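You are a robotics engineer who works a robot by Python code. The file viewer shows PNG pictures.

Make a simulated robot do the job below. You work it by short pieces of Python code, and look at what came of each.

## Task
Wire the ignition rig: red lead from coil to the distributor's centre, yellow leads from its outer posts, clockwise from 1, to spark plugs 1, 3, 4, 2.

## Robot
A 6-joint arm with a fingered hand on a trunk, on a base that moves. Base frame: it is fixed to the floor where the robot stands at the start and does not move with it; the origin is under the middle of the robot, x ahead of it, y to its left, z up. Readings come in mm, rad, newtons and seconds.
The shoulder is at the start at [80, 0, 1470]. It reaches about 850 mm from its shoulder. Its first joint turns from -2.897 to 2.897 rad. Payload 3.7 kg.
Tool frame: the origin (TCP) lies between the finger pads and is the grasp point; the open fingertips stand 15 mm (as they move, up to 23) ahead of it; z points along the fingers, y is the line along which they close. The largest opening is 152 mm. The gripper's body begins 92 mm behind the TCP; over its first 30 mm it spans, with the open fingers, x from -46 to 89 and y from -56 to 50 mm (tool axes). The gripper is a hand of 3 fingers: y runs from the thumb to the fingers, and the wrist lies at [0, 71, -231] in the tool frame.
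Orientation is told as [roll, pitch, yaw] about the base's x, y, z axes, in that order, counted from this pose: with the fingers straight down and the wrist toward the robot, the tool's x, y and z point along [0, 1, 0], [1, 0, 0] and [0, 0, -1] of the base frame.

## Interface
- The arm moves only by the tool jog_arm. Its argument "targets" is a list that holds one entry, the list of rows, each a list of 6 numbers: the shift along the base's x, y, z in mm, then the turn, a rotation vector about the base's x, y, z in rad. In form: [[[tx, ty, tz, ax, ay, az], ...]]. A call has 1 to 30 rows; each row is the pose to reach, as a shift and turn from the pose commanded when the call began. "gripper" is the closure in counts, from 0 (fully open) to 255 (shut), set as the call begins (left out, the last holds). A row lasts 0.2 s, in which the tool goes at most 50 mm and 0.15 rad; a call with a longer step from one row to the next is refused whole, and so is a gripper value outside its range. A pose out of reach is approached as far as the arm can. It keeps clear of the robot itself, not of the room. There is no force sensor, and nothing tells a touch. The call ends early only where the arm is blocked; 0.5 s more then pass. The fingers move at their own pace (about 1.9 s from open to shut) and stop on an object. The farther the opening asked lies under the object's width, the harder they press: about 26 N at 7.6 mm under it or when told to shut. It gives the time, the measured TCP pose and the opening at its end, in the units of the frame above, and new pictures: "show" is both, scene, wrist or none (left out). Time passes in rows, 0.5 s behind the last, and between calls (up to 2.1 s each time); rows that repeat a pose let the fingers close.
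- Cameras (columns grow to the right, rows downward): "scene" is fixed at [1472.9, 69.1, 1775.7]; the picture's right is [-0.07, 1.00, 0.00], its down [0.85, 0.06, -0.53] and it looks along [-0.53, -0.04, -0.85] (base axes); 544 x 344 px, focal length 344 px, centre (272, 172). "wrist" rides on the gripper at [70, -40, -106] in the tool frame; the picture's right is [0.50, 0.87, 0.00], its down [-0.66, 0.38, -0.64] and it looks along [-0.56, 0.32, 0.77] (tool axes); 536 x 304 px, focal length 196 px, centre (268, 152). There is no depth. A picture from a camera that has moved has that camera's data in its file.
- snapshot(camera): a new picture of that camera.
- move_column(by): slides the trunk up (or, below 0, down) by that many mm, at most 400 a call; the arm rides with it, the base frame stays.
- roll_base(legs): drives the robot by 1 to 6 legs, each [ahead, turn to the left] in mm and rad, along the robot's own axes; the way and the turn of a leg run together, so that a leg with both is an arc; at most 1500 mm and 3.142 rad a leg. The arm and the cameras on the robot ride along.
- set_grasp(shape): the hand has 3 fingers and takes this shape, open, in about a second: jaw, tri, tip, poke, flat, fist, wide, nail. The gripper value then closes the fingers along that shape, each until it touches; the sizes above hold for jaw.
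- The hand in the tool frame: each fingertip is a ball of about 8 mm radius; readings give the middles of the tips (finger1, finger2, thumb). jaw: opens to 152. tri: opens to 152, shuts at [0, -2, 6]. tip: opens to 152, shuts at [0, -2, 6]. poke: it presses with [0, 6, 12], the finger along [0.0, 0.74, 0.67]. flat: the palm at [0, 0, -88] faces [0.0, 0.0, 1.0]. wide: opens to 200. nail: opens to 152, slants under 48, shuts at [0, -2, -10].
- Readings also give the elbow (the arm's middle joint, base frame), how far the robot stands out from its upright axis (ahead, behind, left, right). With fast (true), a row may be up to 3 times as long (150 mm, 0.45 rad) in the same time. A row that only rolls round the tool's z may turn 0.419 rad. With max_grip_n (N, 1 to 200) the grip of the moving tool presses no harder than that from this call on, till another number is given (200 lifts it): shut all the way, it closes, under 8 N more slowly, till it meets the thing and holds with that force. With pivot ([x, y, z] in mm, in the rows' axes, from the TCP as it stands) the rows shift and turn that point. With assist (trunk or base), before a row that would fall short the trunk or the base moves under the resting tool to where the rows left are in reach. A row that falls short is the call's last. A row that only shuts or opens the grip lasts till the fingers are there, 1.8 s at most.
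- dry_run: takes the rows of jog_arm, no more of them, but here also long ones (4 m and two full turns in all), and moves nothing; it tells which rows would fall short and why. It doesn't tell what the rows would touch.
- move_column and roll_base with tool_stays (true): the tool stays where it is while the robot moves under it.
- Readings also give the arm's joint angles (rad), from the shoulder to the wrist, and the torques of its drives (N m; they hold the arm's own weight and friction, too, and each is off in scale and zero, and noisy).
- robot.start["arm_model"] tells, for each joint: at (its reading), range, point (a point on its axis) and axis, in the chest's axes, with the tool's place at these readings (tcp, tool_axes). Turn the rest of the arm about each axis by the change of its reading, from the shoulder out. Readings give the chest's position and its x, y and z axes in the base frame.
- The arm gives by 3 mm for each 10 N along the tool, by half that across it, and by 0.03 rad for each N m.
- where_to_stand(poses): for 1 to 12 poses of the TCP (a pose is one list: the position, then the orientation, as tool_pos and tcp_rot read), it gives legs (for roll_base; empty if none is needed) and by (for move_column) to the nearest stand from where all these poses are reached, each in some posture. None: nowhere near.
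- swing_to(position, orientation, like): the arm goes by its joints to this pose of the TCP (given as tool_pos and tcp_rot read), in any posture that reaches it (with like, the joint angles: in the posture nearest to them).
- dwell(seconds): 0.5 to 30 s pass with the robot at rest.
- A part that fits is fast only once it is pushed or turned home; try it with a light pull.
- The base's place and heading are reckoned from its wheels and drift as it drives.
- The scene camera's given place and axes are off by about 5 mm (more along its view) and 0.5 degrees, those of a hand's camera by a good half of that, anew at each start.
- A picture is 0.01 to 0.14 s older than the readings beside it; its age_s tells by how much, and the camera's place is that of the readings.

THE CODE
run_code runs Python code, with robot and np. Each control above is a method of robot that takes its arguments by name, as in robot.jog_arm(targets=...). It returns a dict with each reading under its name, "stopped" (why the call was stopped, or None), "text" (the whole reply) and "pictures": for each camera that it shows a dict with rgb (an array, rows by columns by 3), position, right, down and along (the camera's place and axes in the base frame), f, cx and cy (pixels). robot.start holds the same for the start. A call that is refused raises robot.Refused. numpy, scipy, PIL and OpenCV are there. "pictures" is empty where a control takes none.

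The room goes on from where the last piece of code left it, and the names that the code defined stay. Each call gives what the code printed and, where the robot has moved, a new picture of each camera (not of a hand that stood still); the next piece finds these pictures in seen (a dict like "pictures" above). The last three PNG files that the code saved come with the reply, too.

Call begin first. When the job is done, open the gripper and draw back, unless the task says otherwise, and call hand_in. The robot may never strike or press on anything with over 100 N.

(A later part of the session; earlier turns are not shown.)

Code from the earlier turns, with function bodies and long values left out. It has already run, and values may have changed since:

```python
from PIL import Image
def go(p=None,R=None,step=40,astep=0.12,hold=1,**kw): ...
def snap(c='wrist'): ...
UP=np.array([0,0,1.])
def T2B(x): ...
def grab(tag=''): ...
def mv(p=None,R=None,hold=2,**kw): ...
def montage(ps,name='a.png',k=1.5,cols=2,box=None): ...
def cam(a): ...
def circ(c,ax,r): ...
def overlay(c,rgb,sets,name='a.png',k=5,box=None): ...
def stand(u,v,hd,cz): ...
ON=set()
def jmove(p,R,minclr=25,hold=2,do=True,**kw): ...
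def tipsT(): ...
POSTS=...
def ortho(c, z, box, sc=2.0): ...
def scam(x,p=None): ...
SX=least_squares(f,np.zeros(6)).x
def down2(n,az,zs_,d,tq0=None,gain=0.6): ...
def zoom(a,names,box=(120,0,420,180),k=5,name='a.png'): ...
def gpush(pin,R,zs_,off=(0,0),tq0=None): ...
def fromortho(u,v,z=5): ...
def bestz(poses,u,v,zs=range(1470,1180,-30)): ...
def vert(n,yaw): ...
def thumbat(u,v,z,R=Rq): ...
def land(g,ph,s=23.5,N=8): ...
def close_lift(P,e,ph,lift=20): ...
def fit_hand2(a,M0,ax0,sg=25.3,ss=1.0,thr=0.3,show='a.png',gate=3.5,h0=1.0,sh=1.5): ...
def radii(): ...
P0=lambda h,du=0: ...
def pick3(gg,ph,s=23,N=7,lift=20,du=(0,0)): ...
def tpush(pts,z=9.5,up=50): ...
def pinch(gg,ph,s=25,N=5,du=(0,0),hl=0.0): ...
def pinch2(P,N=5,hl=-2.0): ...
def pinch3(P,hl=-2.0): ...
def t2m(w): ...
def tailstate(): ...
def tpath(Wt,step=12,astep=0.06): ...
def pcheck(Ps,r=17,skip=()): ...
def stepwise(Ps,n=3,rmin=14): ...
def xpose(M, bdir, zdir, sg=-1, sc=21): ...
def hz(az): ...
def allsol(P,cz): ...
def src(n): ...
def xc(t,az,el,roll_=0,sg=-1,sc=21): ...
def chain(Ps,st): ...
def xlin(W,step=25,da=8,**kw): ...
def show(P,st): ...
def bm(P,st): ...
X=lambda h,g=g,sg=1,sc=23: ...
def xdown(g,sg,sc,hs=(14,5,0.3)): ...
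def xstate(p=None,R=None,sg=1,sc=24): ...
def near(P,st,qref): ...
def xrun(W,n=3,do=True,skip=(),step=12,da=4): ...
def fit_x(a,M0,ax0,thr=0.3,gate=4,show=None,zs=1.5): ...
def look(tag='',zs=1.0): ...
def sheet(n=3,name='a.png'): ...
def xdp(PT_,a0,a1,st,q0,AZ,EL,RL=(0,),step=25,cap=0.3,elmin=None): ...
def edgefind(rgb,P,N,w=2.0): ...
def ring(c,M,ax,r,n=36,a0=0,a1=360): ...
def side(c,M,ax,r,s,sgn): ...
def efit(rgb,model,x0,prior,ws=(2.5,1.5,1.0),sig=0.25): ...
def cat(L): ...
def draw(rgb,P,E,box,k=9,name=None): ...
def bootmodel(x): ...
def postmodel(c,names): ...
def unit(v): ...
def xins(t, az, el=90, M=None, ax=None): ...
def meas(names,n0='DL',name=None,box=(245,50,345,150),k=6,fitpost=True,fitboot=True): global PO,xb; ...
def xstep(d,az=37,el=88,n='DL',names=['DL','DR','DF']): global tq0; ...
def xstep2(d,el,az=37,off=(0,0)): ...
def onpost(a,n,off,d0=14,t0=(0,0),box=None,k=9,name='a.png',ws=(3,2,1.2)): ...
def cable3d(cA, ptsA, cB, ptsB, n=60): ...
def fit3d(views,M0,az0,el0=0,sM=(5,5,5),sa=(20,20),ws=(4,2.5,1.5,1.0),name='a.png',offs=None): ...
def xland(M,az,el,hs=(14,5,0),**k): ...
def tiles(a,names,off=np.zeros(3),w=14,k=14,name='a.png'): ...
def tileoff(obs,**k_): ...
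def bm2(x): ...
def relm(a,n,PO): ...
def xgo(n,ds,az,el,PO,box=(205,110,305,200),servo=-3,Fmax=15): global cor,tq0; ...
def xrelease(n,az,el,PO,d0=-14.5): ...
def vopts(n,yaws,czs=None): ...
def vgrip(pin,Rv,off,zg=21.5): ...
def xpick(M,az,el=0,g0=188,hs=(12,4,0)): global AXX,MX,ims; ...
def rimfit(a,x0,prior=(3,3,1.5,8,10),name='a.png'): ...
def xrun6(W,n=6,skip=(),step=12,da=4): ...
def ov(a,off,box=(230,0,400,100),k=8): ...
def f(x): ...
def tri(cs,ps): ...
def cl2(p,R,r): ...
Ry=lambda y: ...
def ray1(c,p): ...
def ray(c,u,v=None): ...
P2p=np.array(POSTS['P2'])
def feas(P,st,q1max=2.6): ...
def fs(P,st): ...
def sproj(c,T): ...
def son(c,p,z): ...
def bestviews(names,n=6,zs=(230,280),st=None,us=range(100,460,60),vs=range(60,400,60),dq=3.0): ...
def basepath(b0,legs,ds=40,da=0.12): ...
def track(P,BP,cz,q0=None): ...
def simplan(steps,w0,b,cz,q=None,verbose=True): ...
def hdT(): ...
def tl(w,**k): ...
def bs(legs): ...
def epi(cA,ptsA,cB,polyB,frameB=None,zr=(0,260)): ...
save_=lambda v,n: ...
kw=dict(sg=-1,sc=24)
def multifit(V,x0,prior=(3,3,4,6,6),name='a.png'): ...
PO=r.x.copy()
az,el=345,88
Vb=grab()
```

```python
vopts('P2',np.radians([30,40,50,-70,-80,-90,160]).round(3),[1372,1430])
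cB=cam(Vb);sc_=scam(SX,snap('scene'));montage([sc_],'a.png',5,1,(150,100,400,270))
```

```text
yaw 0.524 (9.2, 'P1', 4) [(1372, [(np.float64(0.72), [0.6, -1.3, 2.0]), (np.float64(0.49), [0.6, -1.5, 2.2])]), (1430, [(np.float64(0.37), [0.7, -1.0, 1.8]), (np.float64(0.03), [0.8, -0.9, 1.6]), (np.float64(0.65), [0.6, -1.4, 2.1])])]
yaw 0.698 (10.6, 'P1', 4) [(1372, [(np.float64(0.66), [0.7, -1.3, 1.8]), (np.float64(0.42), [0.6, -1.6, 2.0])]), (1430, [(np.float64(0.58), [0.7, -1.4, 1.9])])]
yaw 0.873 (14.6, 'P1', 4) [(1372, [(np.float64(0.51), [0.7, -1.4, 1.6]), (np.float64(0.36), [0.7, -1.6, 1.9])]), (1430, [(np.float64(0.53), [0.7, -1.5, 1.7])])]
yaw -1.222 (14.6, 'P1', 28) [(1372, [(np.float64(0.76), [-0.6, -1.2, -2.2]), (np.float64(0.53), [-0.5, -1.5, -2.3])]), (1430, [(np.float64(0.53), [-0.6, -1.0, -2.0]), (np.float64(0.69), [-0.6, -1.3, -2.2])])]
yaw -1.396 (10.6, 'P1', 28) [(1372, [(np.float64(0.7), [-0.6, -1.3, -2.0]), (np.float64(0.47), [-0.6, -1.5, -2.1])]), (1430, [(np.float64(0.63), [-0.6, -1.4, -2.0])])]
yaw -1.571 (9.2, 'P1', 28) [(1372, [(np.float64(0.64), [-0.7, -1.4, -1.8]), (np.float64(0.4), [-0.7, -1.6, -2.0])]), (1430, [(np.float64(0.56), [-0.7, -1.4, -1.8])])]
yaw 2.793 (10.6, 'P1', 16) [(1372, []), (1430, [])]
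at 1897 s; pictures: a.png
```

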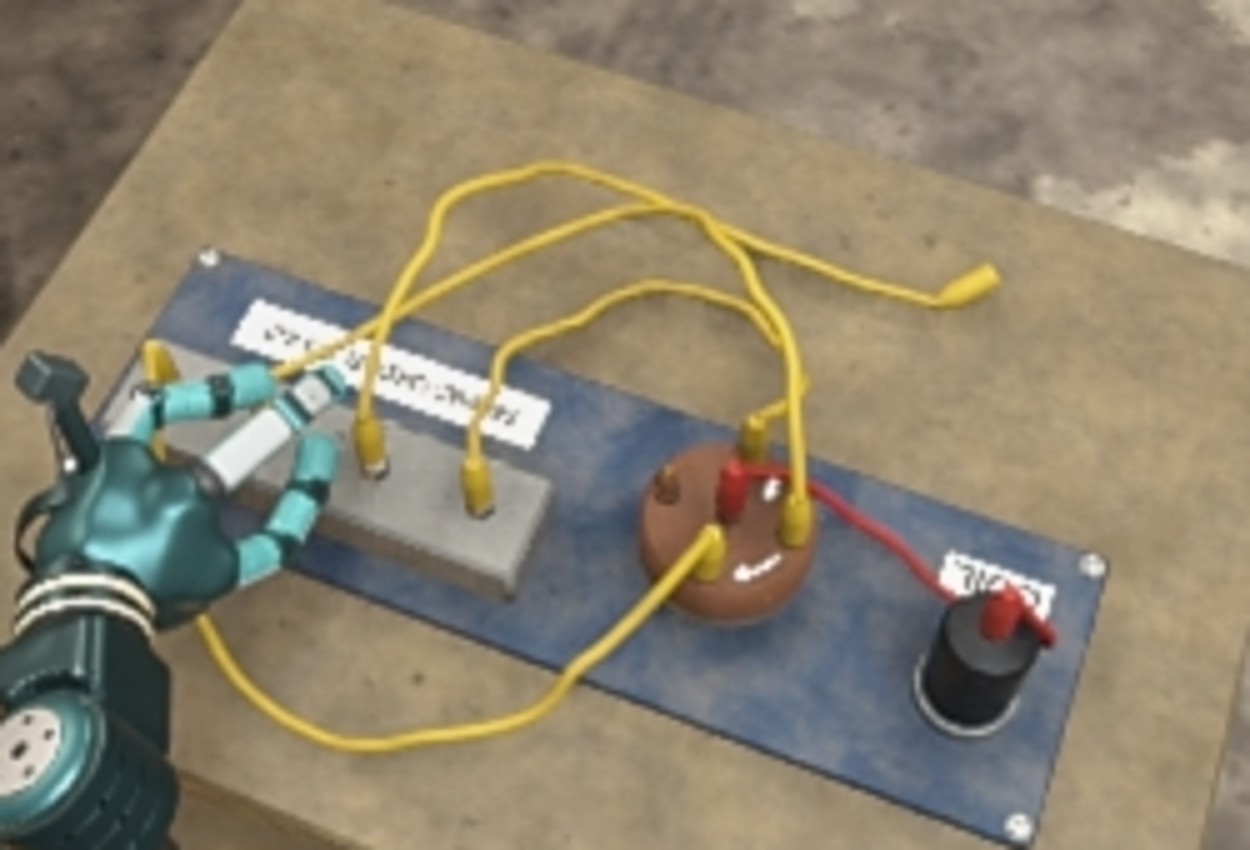

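```python
pin=P2p+[0.4,-0.3,1.8];Rv=Ry(-78)
mv(*xc([460,262,250],350,58,**kw),step=15,hold=0);jmove(T2B(pin+[30,-5,190]),Rv,do=False)
```

```text
jpath 31 clear (132.0, 'P2', 24) box [336. 249. 261.] [443. 297. 311.] q [-1.2   0.86  0.    1.45 -0.62 -1.85 -2.4 ]
at 1898 s; pictures: scene, wrist
```

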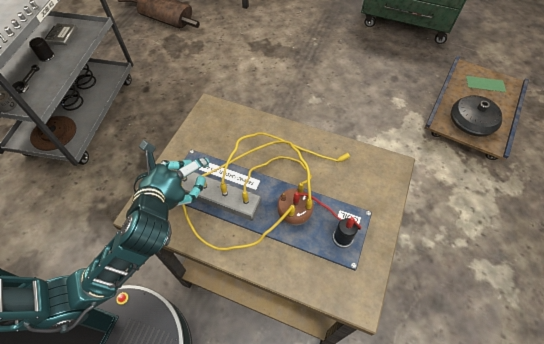

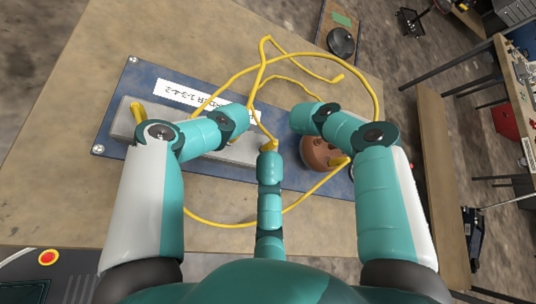

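```python
jmove(T2B(pin+[30,-5,190]),Rv,gripper=180);L=[grab()]
mv(T2B(pin+[10,-3,120]),Rv,step=10,hold=2);L.append(grab());print(radii())
montage(L,'a.png',3,2,(140,0,420,220))
```

```text
jpath 31 clear (132.0, 'P2', 24) box [336. 249. 261.] [443. 297. 311.] q [-1.2   0.86  0.    1.45 -0.62 -1.85 -2.4 ]
[30.7 30.5 31. ]
at 1908 s; pictures: scene, wrist, a.png
```

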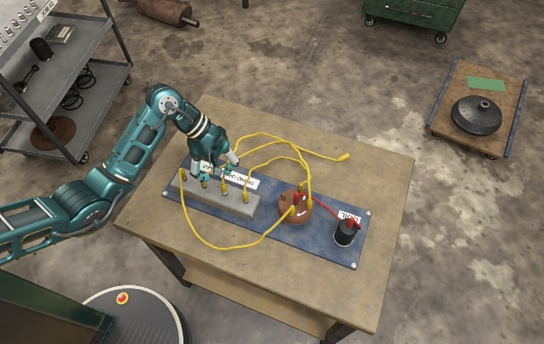

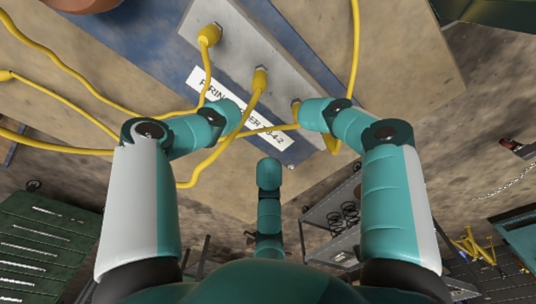

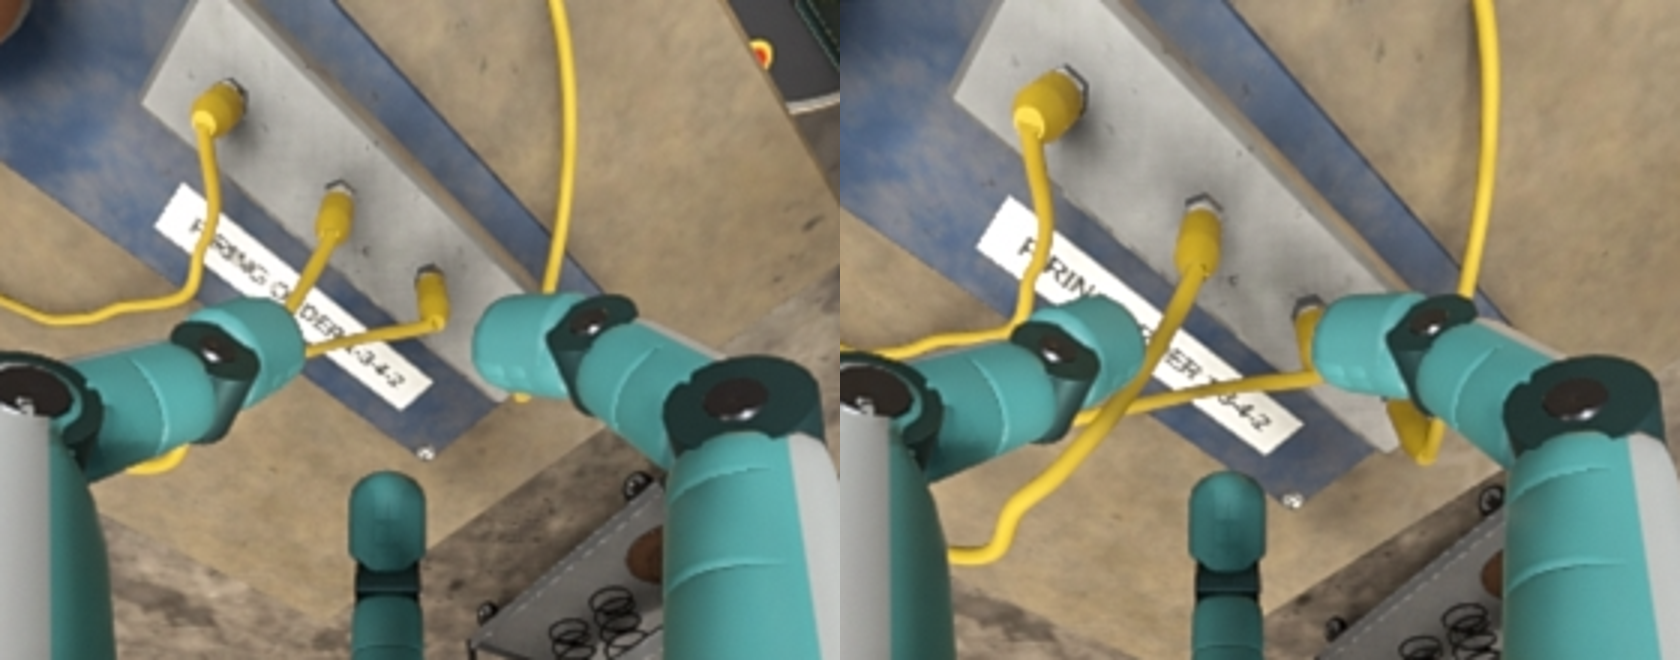

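```python
mv(T2B(pin+[0,0,85]),Rv,step=8,hold=2);A1=grab();mv(T2B(pin+[0,0,58]),Rv,step=6,hold=2,gripper=198);A2=grab();L=[]
for a in (A1,A2):
    sets=[(np.vstack([circ(T2B(pin+[0,0,-15]),UP,8.15),circ(T2B(pin+[0,0,15]),UP,8.15),circ(T2B(pin+[0,0,26]),UP,4.3)]),(0,255,0),True)]
    L.append(overlay(cam(a),a['rgb'],sets,None,5,(190,60,350,210)))
Image.fromarray(np.hstack(L)).save('a.png');print(radii())
```

```text
[24.2 25.5 25.1]
at 1911 s; pictures: scene, wrist, a.png
```

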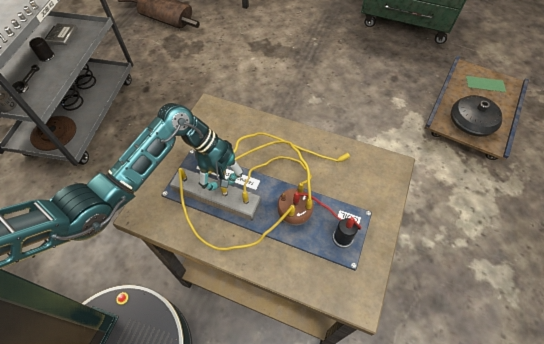

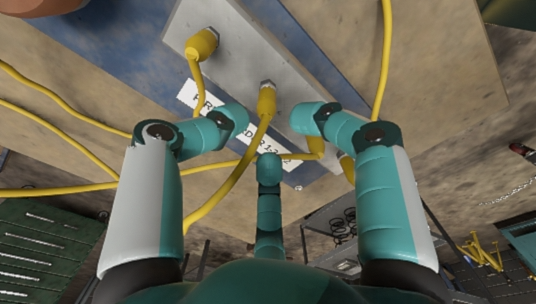

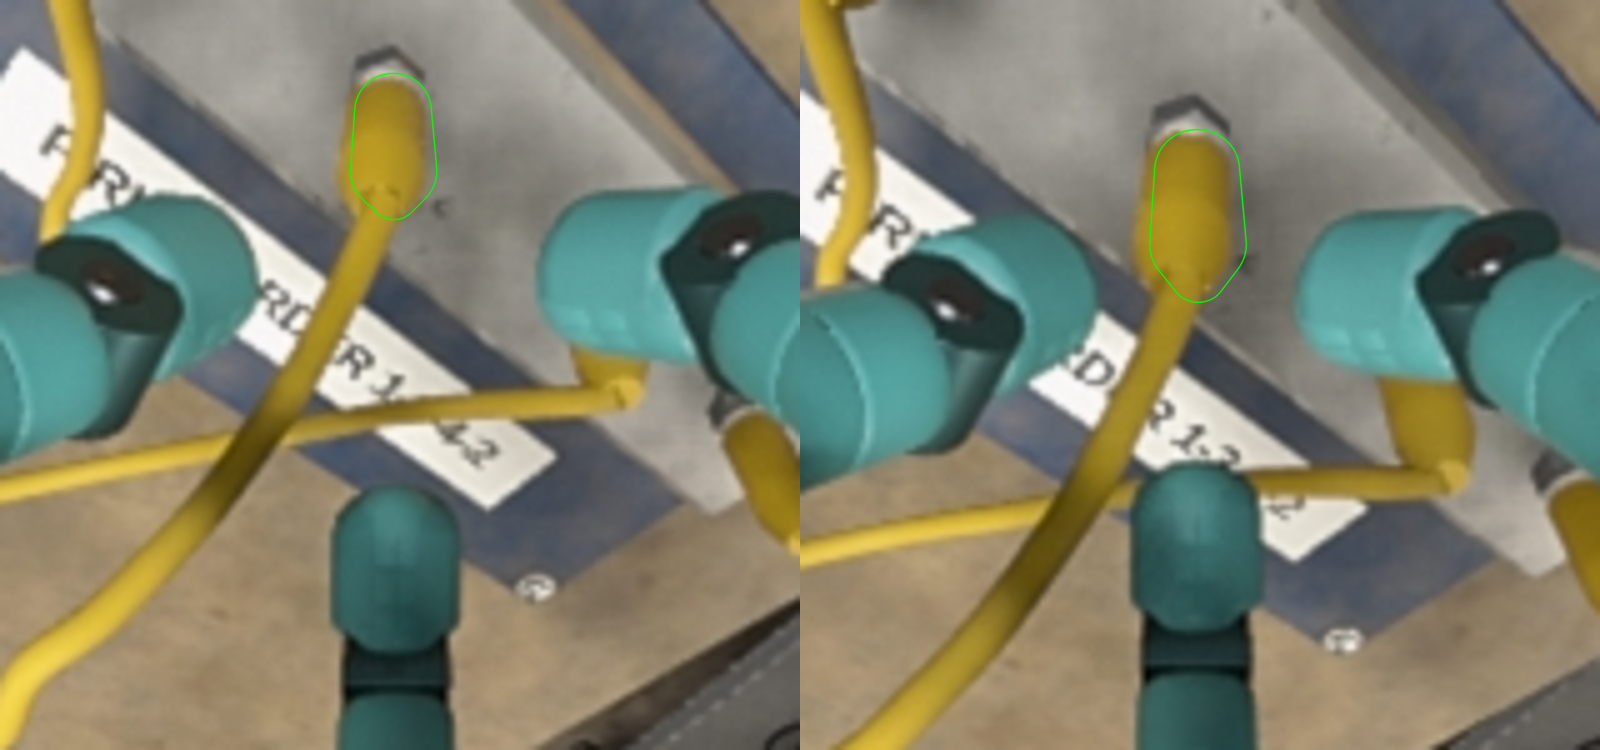

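```python
vgrip(pin,Rv,(-1.3,1.3),zg=21);print((tipsT().mean(0)-pin).round(1))
```

```text
[-0.26  0.47 -0.95]
[13.5 13.5 15. ] [[ 11.5  -2.6  14.2]
 [-11.1  -7.7  14.3]
 [ -3.9  16.5  13. ]]
[-1.2  2.1 13.8]
at 1917 s; pictures: scene, wrist, b.png
```

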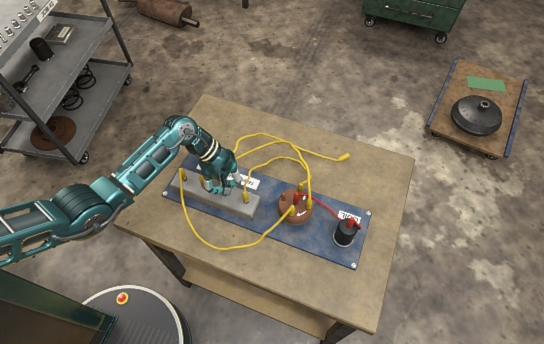

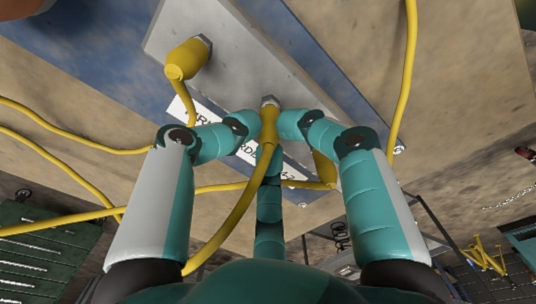

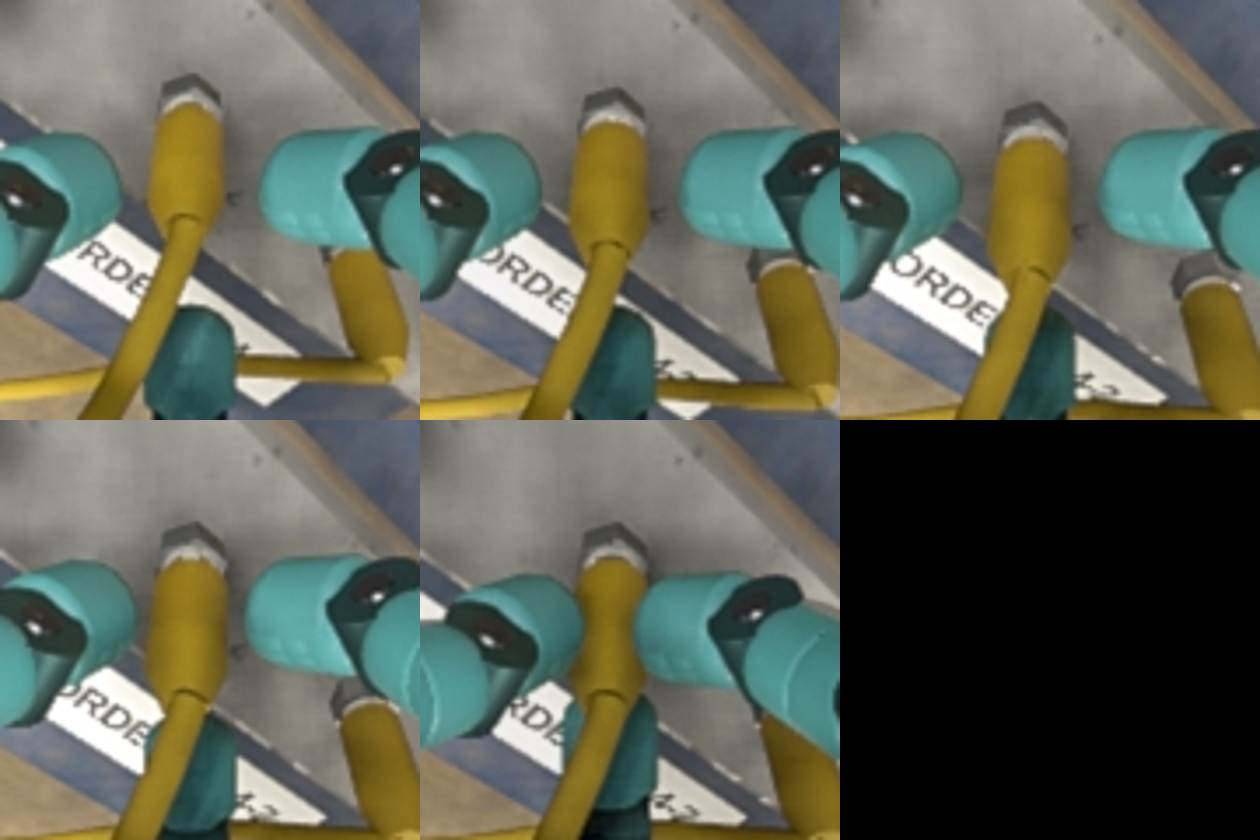

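```python
off=(-0.7,0.6);mv(T2B(pin+[*off,21]),Rv,step=3,hold=1);go(gripper=255,max_grip_n=14,hold=2);go(gripper=255,max_grip_n=20,hold=3);print(radii(),(tipsT().mean(0)-pin).round(1))
tq0=gpush(pin,Rv,[20,17,14,11,8,5,2,-1],off,None)
```

```text
[13.5 13.4 15. ] [-0.7  1.1 13.4]
z 20 err [-0.3  0.4 -0.5] F [0. 0. 0.] tips mean [-0.9  0.9 13.4] r [13.5 13.4 13.9]
z 17 err [-0.3  0.2  1.3] F [ 0.  -1.8  2.1] tips mean [-0.9  1.1 12.6] r [13.5 12.7 13.9]
z 14 err [-0.6  0.4  4.1] F [ 1.1 -1.9  4.9] tips mean [-1.3  1.2 12.4] r [13.5 12.7 13.9]
z 11 err [-0.9  0.2  7.2] F [ 1.6 -0.6  8.4] tips mean [-1.3  1.2 13. ] r [13.5 12.7 14.1]
z 8 err [-0.8  0.1  6.4] F [ 2.2 -0.7  8.1] tips mean [-1.1  1.1  9.2] r [13.5 12.7 14.1]
z 5 err [-0.8  1.4  8.5] F [ 2.1 -0.7 10.5] tips mean [-1.2  2.4  8.3] r [13.5 12.7 14.1]
z 2 err [-0.8  1.6 11. ] F [ 3.7 -2.2 14.2] tips mean [-1.3  2.5  7.7] r [13.5 12.7 14.1]
z -1 err [-1.1  0.6 13.9] F [ 4.  -1.6 17.1] tips mean [-1.5  1.6  7.6] r [13.5 12.7 14.1]
at 1928 s; pictures: scene, wrist, a.png
```

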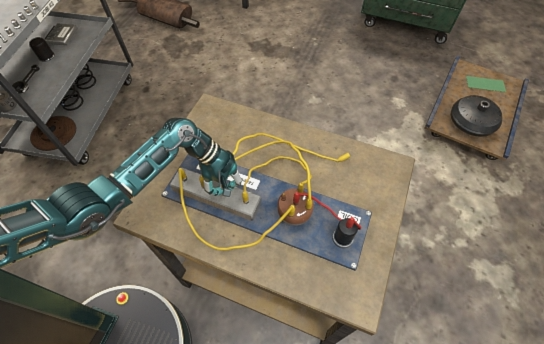

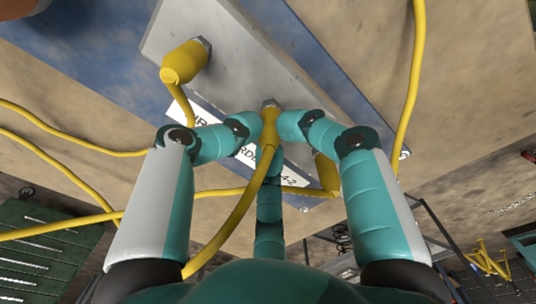

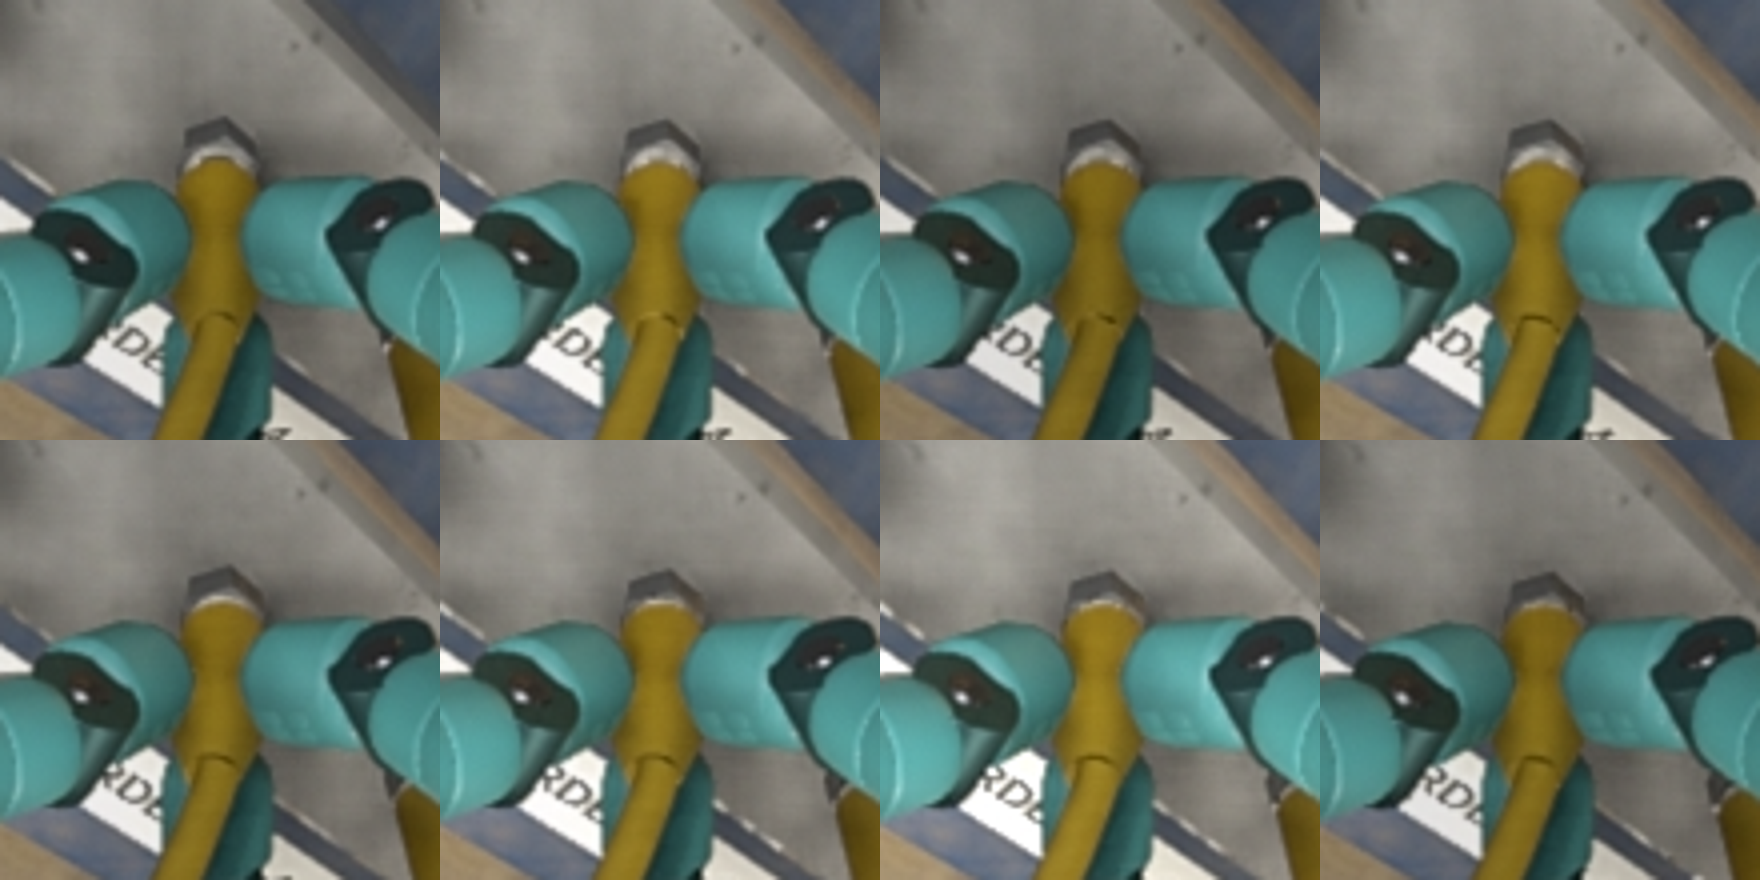

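```python
gpush(pin,Rv,[-4,-7,5,14,19,14,7,1,-3,6,13],off,tq0)
go(gripper=255,max_grip_n=5,hold=1);go(gripper=222,hold=1);go(gripper=198,max_grip_n=200,hold=2);print(radii())
mv(T2B(pin+[0,0,60]),Rv,step=6,hold=0);mv(T2B(pin+[14,-5,125]),Rv,step=10,hold=2);save_(grab(),'b.png')
```

```text
z -4 err [-1.2  0.5 16.4] F [ 4.9 -1.5 19.9] tips mean [-1.4  1.8  7.4] r [13.5 11.5 14.1]
z -7 err [-1.6 -0.5 18.3] F [ 5.3 -1.5 23.2] tips mean [-1.8  0.8  6.3] r [13.5 11.5 14.1]
z 5 err [0.2 0.3 6.6] F [1.5 0.3 7.8] tips mean [0.1 1.6 6.6] r [13.5 11.5 14.1]
z 14 err [-1.   0.2 -1.2] F [-0.3  0.  -1.7] tips mean [-1.5  2.   7.2] r [13.8 12.2 15.5]
z 19 err [-1.5 -0.3 -3.7] F [ -0.   -1.6 -11.5] tips mean [-1.9  1.1  9.4] r [13.8 12.2 14.4]
z 14 err [-1.7 -0.2  1.3] F [ 0.2 -2.8 -4.9] tips mean [-2.2  1.3  9.4] r [13.8 12.2 14.4]
z 7 err [-0.9  0.5  8.6] F [ 1.5 -0.5  5.6] tips mean [-0.8  1.9  9.9] r [13.8 11.1 14.4]
z 1 err [-0.9  0.2 11.2] F [ 2.6 -0.7 10. ] tips mean [-0.8  1.6  6.5] r [13.8 11.1 14.4]
z -3 err [-0.8  0.3 14.8] F [ 3.4 -0.7 13.4] tips mean [-1.   1.6  6.2] r [13.8 11.9 14.4]
z 6 err [-0.8  0.2  6.3] F [ 1.4 -0.3  3.6] tips mean [-1.   1.6  6.4] r [13.8 11.8 14.4]
z 13 err [-0.5 -0.2 -0. ] F [-0.7  1.5 -3.2] tips mean [-1.   1.2  7.4] r [13.8 12.1 15.1]
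[24.1 25.6 25.1]
at 1948 s; pictures: scene, wrist, a.png, b.png
```

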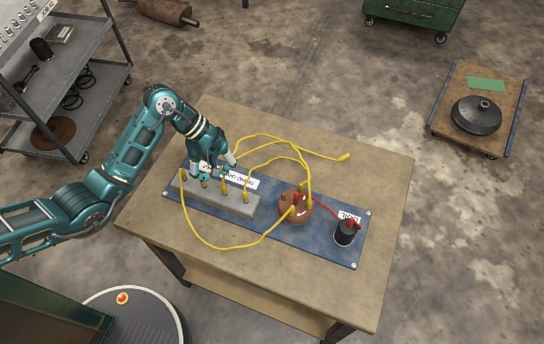

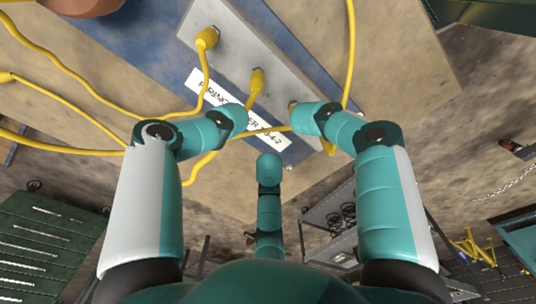

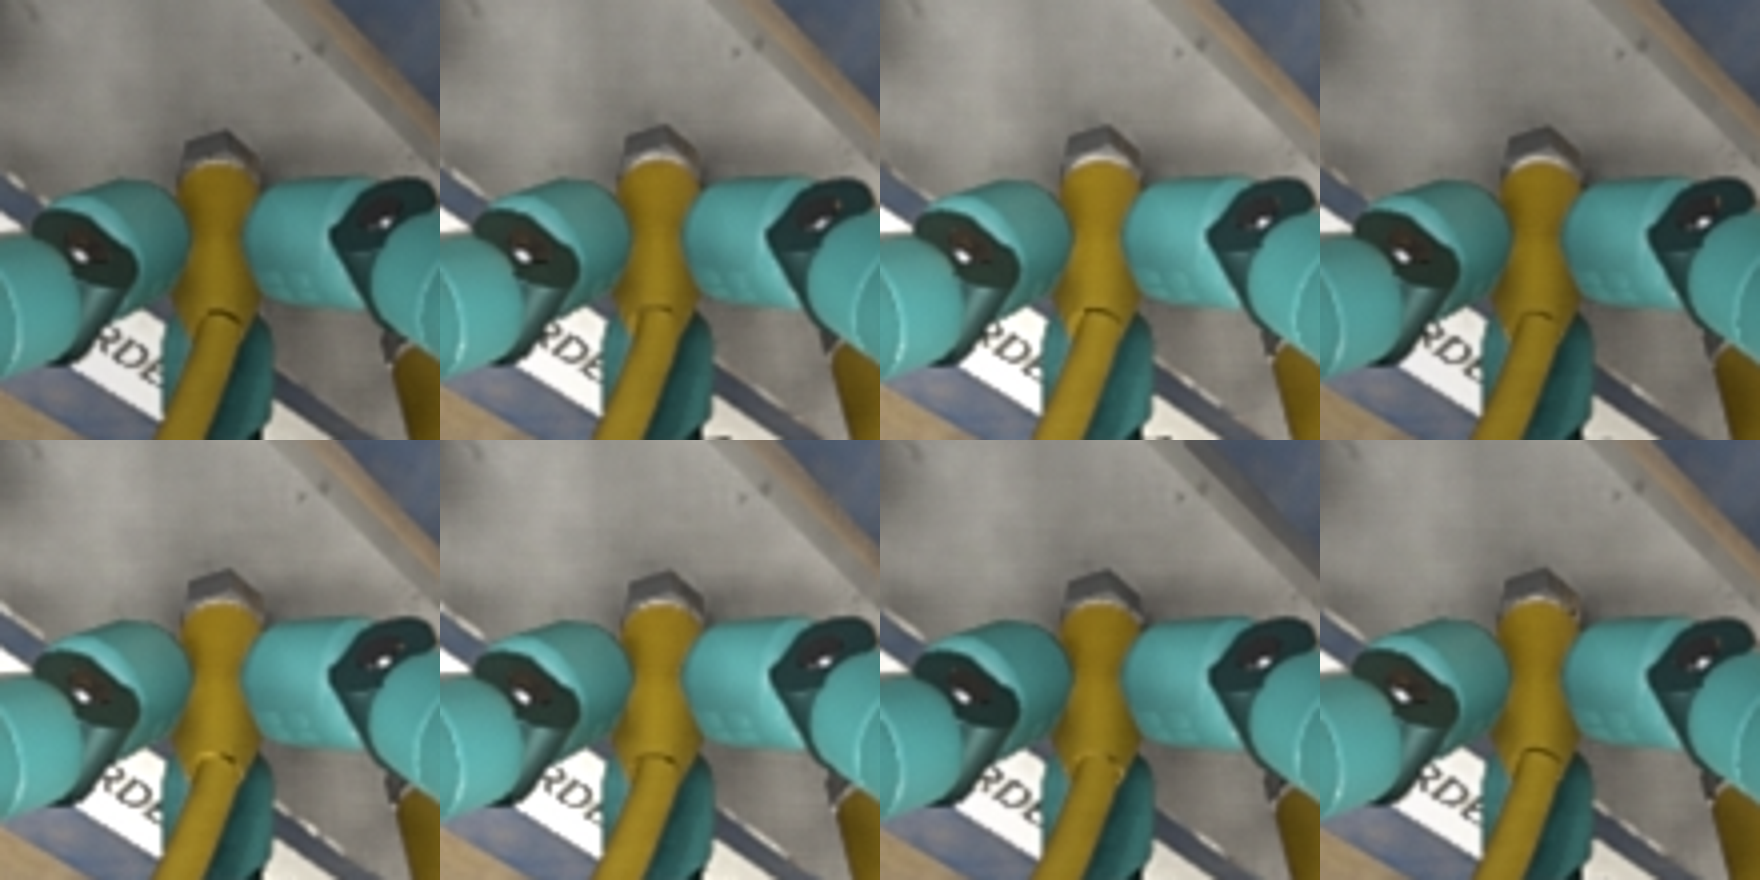

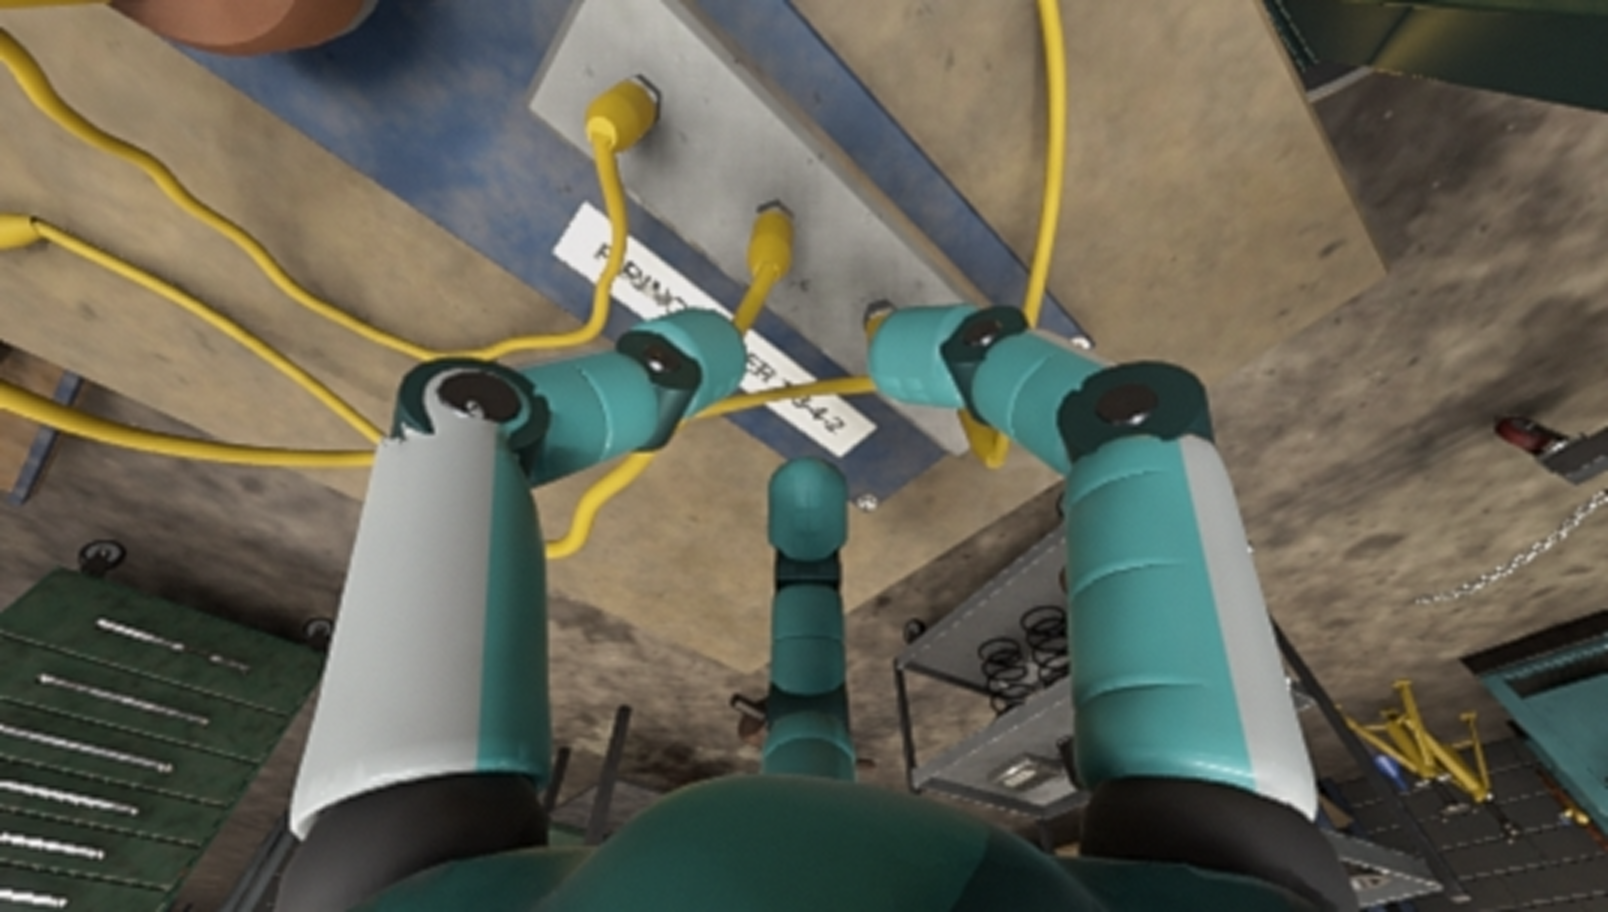

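```python
pin=np.array(POSTS['P4'])+[0.4,-0.3,1.8];Rv=Ry(-95);vopts('P4',[np.radians(-95)])
mv(T2B(pin+[15,20,130]),Rv,step=15,hold=0);mv(T2B(pin+[0,0,52]),Rv,step=10,hold=2,gripper=202);a=grab()
sets=[(np.vstack([circ(T2B(pin+[0,0,-22]),UP,8.15),circ(T2B(pin+[0,0,8]),UP,8.15),circ(T2B(pin+[0,0,19]),UP,4.3)]),(0,255,0),True)]
Image.fromarray(overlay(cam(a),a['rgb'],sets,None,5,(170,20,370,190))).save('a.png')
```

```text
yaw -1.6580627893946132 (9.5, 'P3', 28) [(np.float64(1373.5), [(np.float64(0.36), [-0.7, -1.7, -1.6]), (np.float64(0.14), [-0.7, -1.9, -1.8])])]
at 1952 s; pictures: scene, wrist, a.png
```

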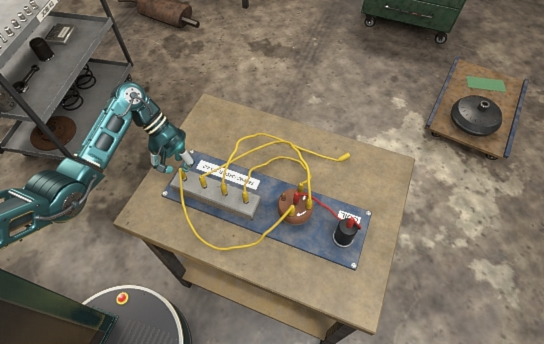

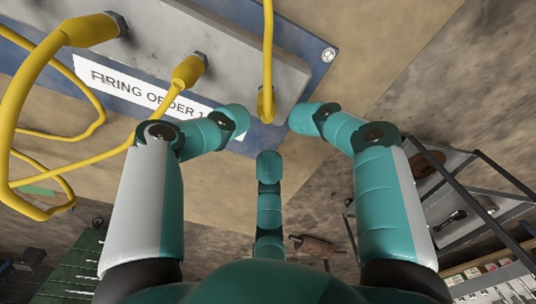

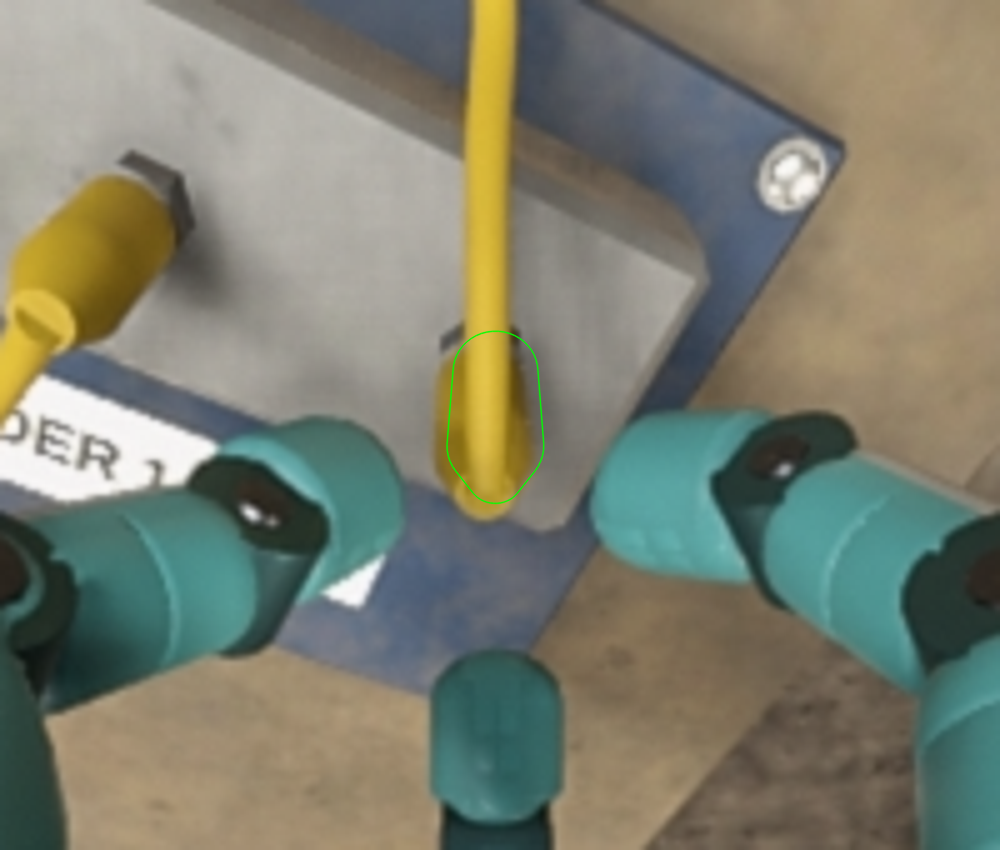

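```python
off=(-1.6,1.4);vgrip(pin,Rv,off,zg=16);go(gripper=255,max_grip_n=14,hold=2);go(gripper=255,max_grip_n=20,hold=3);print(radii(),(tipsT().mean(0)-pin).round(1))
tq0=gpush(pin,Rv,[15,11,7,3,0,-3,5,13],off,None)
go(gripper=255,max_grip_n=5,hold=1);go(gripper=222,hold=1);go(gripper=198,max_grip_n=200,hold=2);mv(T2B(pin+[*off,60]),Rv,step=6,hold=1)
```

```text
[ 0.07 -1.81 -1.95]
[15.5 14.4 13.4] [[ 10.9  -9.8   8.2]
 [-14.5  -6.    8.1]
 [  0.   13.2   7.5]]
[14.8 14.  13.4] [-0.3  1.9  8.4]
z 15 err [ 0.7  0.2 -1.4] F [0. 0. 0.] tips mean [0.2 1.8 8.5] r [14.8 12.5 14.4]
z 11 err [-0.1 -0.5  1.8] F [0.6 1.2 3.6] tips mean [-0.9  0.9  8. ] r [14.8 12.5 12.8]
z 7 err [-0.1 -0.5  5.4] F [0.5 0.7 8.1] tips mean [-0.9  0.9  7.6] r [14.8 12.5 12.8]
z 3 err [0.7 0.5 8.7] F [ 2.1 -0.6 12.9] tips mean [-0.5  1.8  6.9] r [14.  12.5 12.8]
z 0 err [ 0.8  0.6 11.3] F [ 2.2 -0.2 15.6] tips mean [-0.4  1.8  6.5] r [14.  12.5 12.8]
z -3 err [ 0.4  0.5 14.4] F [ 3.3 -1.1 18.8] tips mean [-0.6  1.7  6.3] r [14.7 12.5 12.8]
z 5 err [0.4 0.5 6.9] F [ 2.  -0.9  9.8] tips mean [-0.5  1.7  6.8] r [14.7 12.5 12.8]
z 13 err [-0.8 -0.3 -0.3] F [-0.8  0.5  0.6] tips mean [-1.7  0.9  7.6] r [14.7 12.5 12.8]
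at 1970 s; pictures: scene, wrist, b.png, a.png
```

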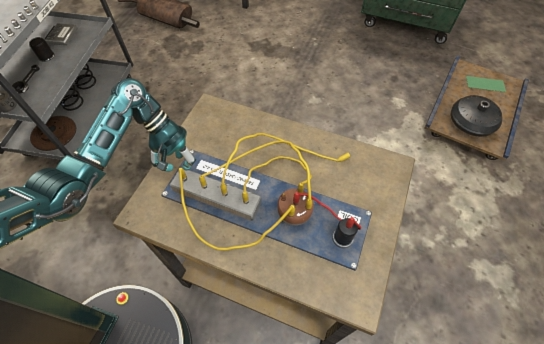

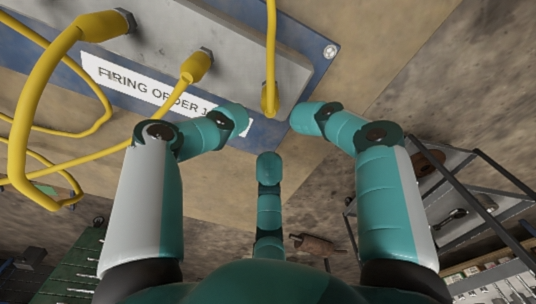

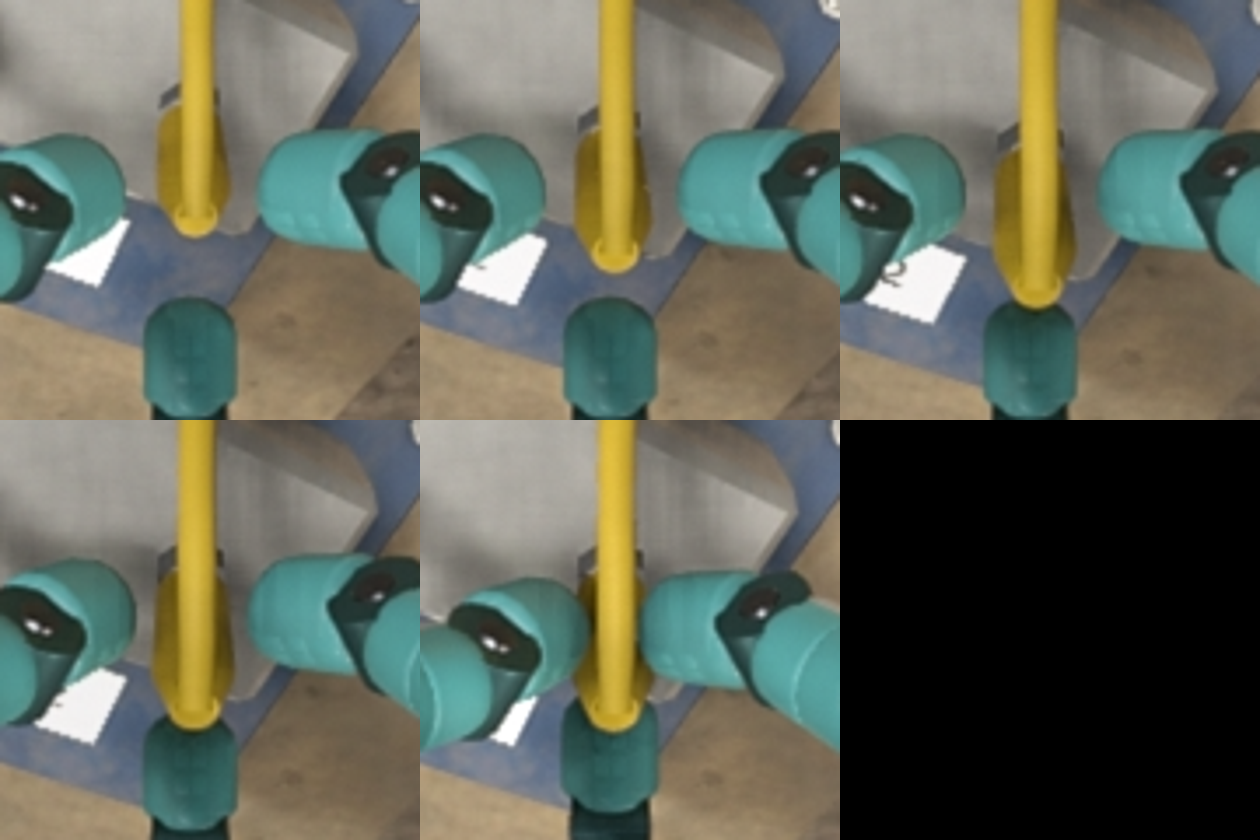

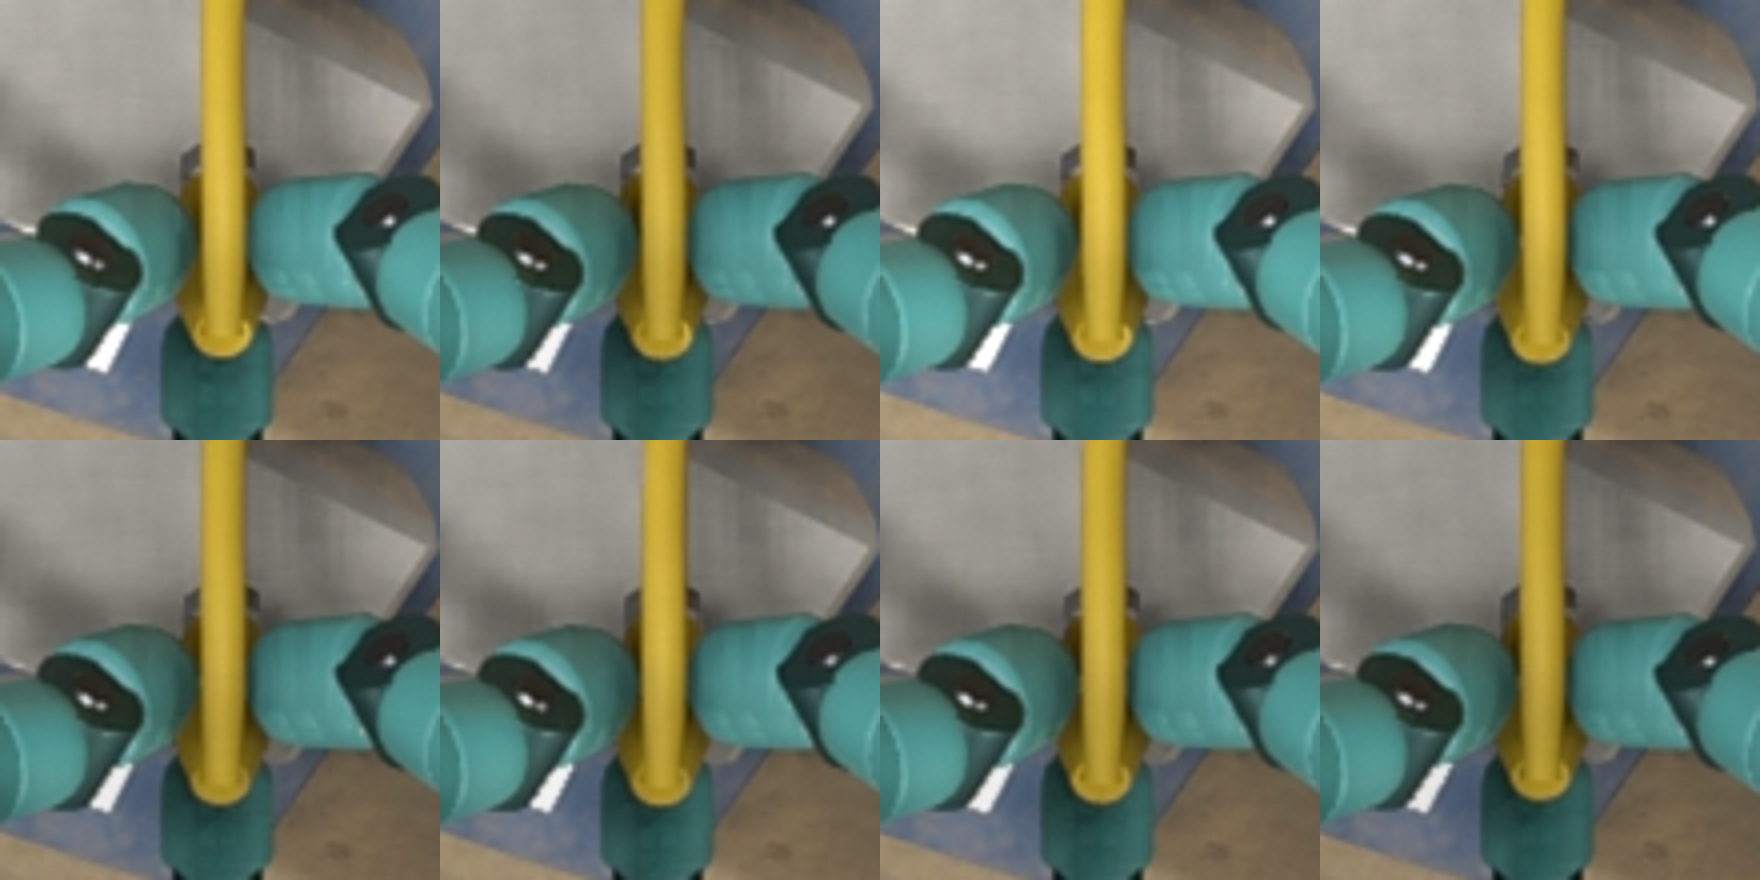

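```python
mv(T2B([440,150,230]),Ry(-70),step=15,hold=1)
sc_=scam(SX,snap('scene'));Image.fromarray(ortho(sc_,8,(0,330,300,800),2.6)).save('a.png')
tail=son(sc_,np.array([945,300])/5+[150,100],8);mouth=son(sc_,np.array([992,275])/5+[150,100],8);print(tail,mouth,np.degrees(np.arctan2(*(mouth-tail)[1::-1])))
cB=cam(Vb);y1b=np.array([(735,400),(755,340),(785,250),(810,170),(808,130),(800,90)])/3
y1s=np.array([(368,420),(378,350),(400,290),(430,245),(440,205),(470,185),(550,165),(600,177),(700,215),(800,255),(880,288),(940,300)])/5+[150,100]
print(epi(cB,y1b,sc_,y1s,zr=(90,240)).round())
y1b=np.array([(800,100),(822,165),(860,210),(900,245),(950,277),(985,290)])/3;print(epi(cB,y1b,sc_,y1s[5:],zr=(0,200)).round())
kw=dict(sg=1,sc=24)
for b in ((100,1160,0),(250,1160,0),(150,1130,-90),(300,1130,-90),(-350,600,90),(-330,600,0)):
    print(b,[(cz,fs(xc([*mouth[:2],8],135,0,**kw),stand(b[0],b[1],np.radians(b[2]),cz))) for cz in (1250,1330,1400)])
```

```text
[116.53 558.09   8.  ] [ 85.76 581.4    8.  ] 142.85422404732105
[[385. 284. 116.   0.]
 [370. 283. 135.   0.]
 [346. 283. 157.   0.]
 [314. 287. 169.   0.]
 [171. 321.  97.   0.]
 [263. 283. 165.   0.]]
[[213. 298. 133.   0.]
 [151. 347.  68.   0.]
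 [132. 398.  36.   0.]
 [123. 450.  17.   0.]
 [123. 510.   8.   0.]
 [117. 553.   6.   0.]]
(100, 1160, 0) [(1250, '0.64(1.6 0.9 -0.5 -1.2 -2.4)'), (1330, '0.39(1.6 0.4 -0.6 -0.9 -2.1)'), (1400, None)]
(250, 1160, 0) [(1250, '0.45(1.9 0.6 -0.4 -1.0 -2.6)'), (1330, None), (1400, None)]
(150, 1130, -90) [(1250, '0.44(-0.0 1.6 -0.5 -1.6 -2.5)'), (1330, '0.66(-0.0 1.4 -0.5 -1.3 -2.3)'), (1400, '0.80(-0.0 1.1 -0.5 -1.1 -2.2)')]
(300, 1130, -90) [(1250, '0.28(0.3 1.5 -0.3 -1.4 -2.7)'), (1330, '0.36(0.3 1.3 -0.3 -1.1 -2.6)'), (1400, '0.47(0.3 1.0 -0.4 -0.9 -2.5)')]
(-350, 600, 90) [(1250, None), (1330, '0.01(1.7 0.9 -0.6 -2.0 -1.0)'), (1400, None)]
(-330, 600, 0) [(1250, None), (1330, None), (1400, None)]
at 1972 s; pictures: scene, wrist, a.png
```

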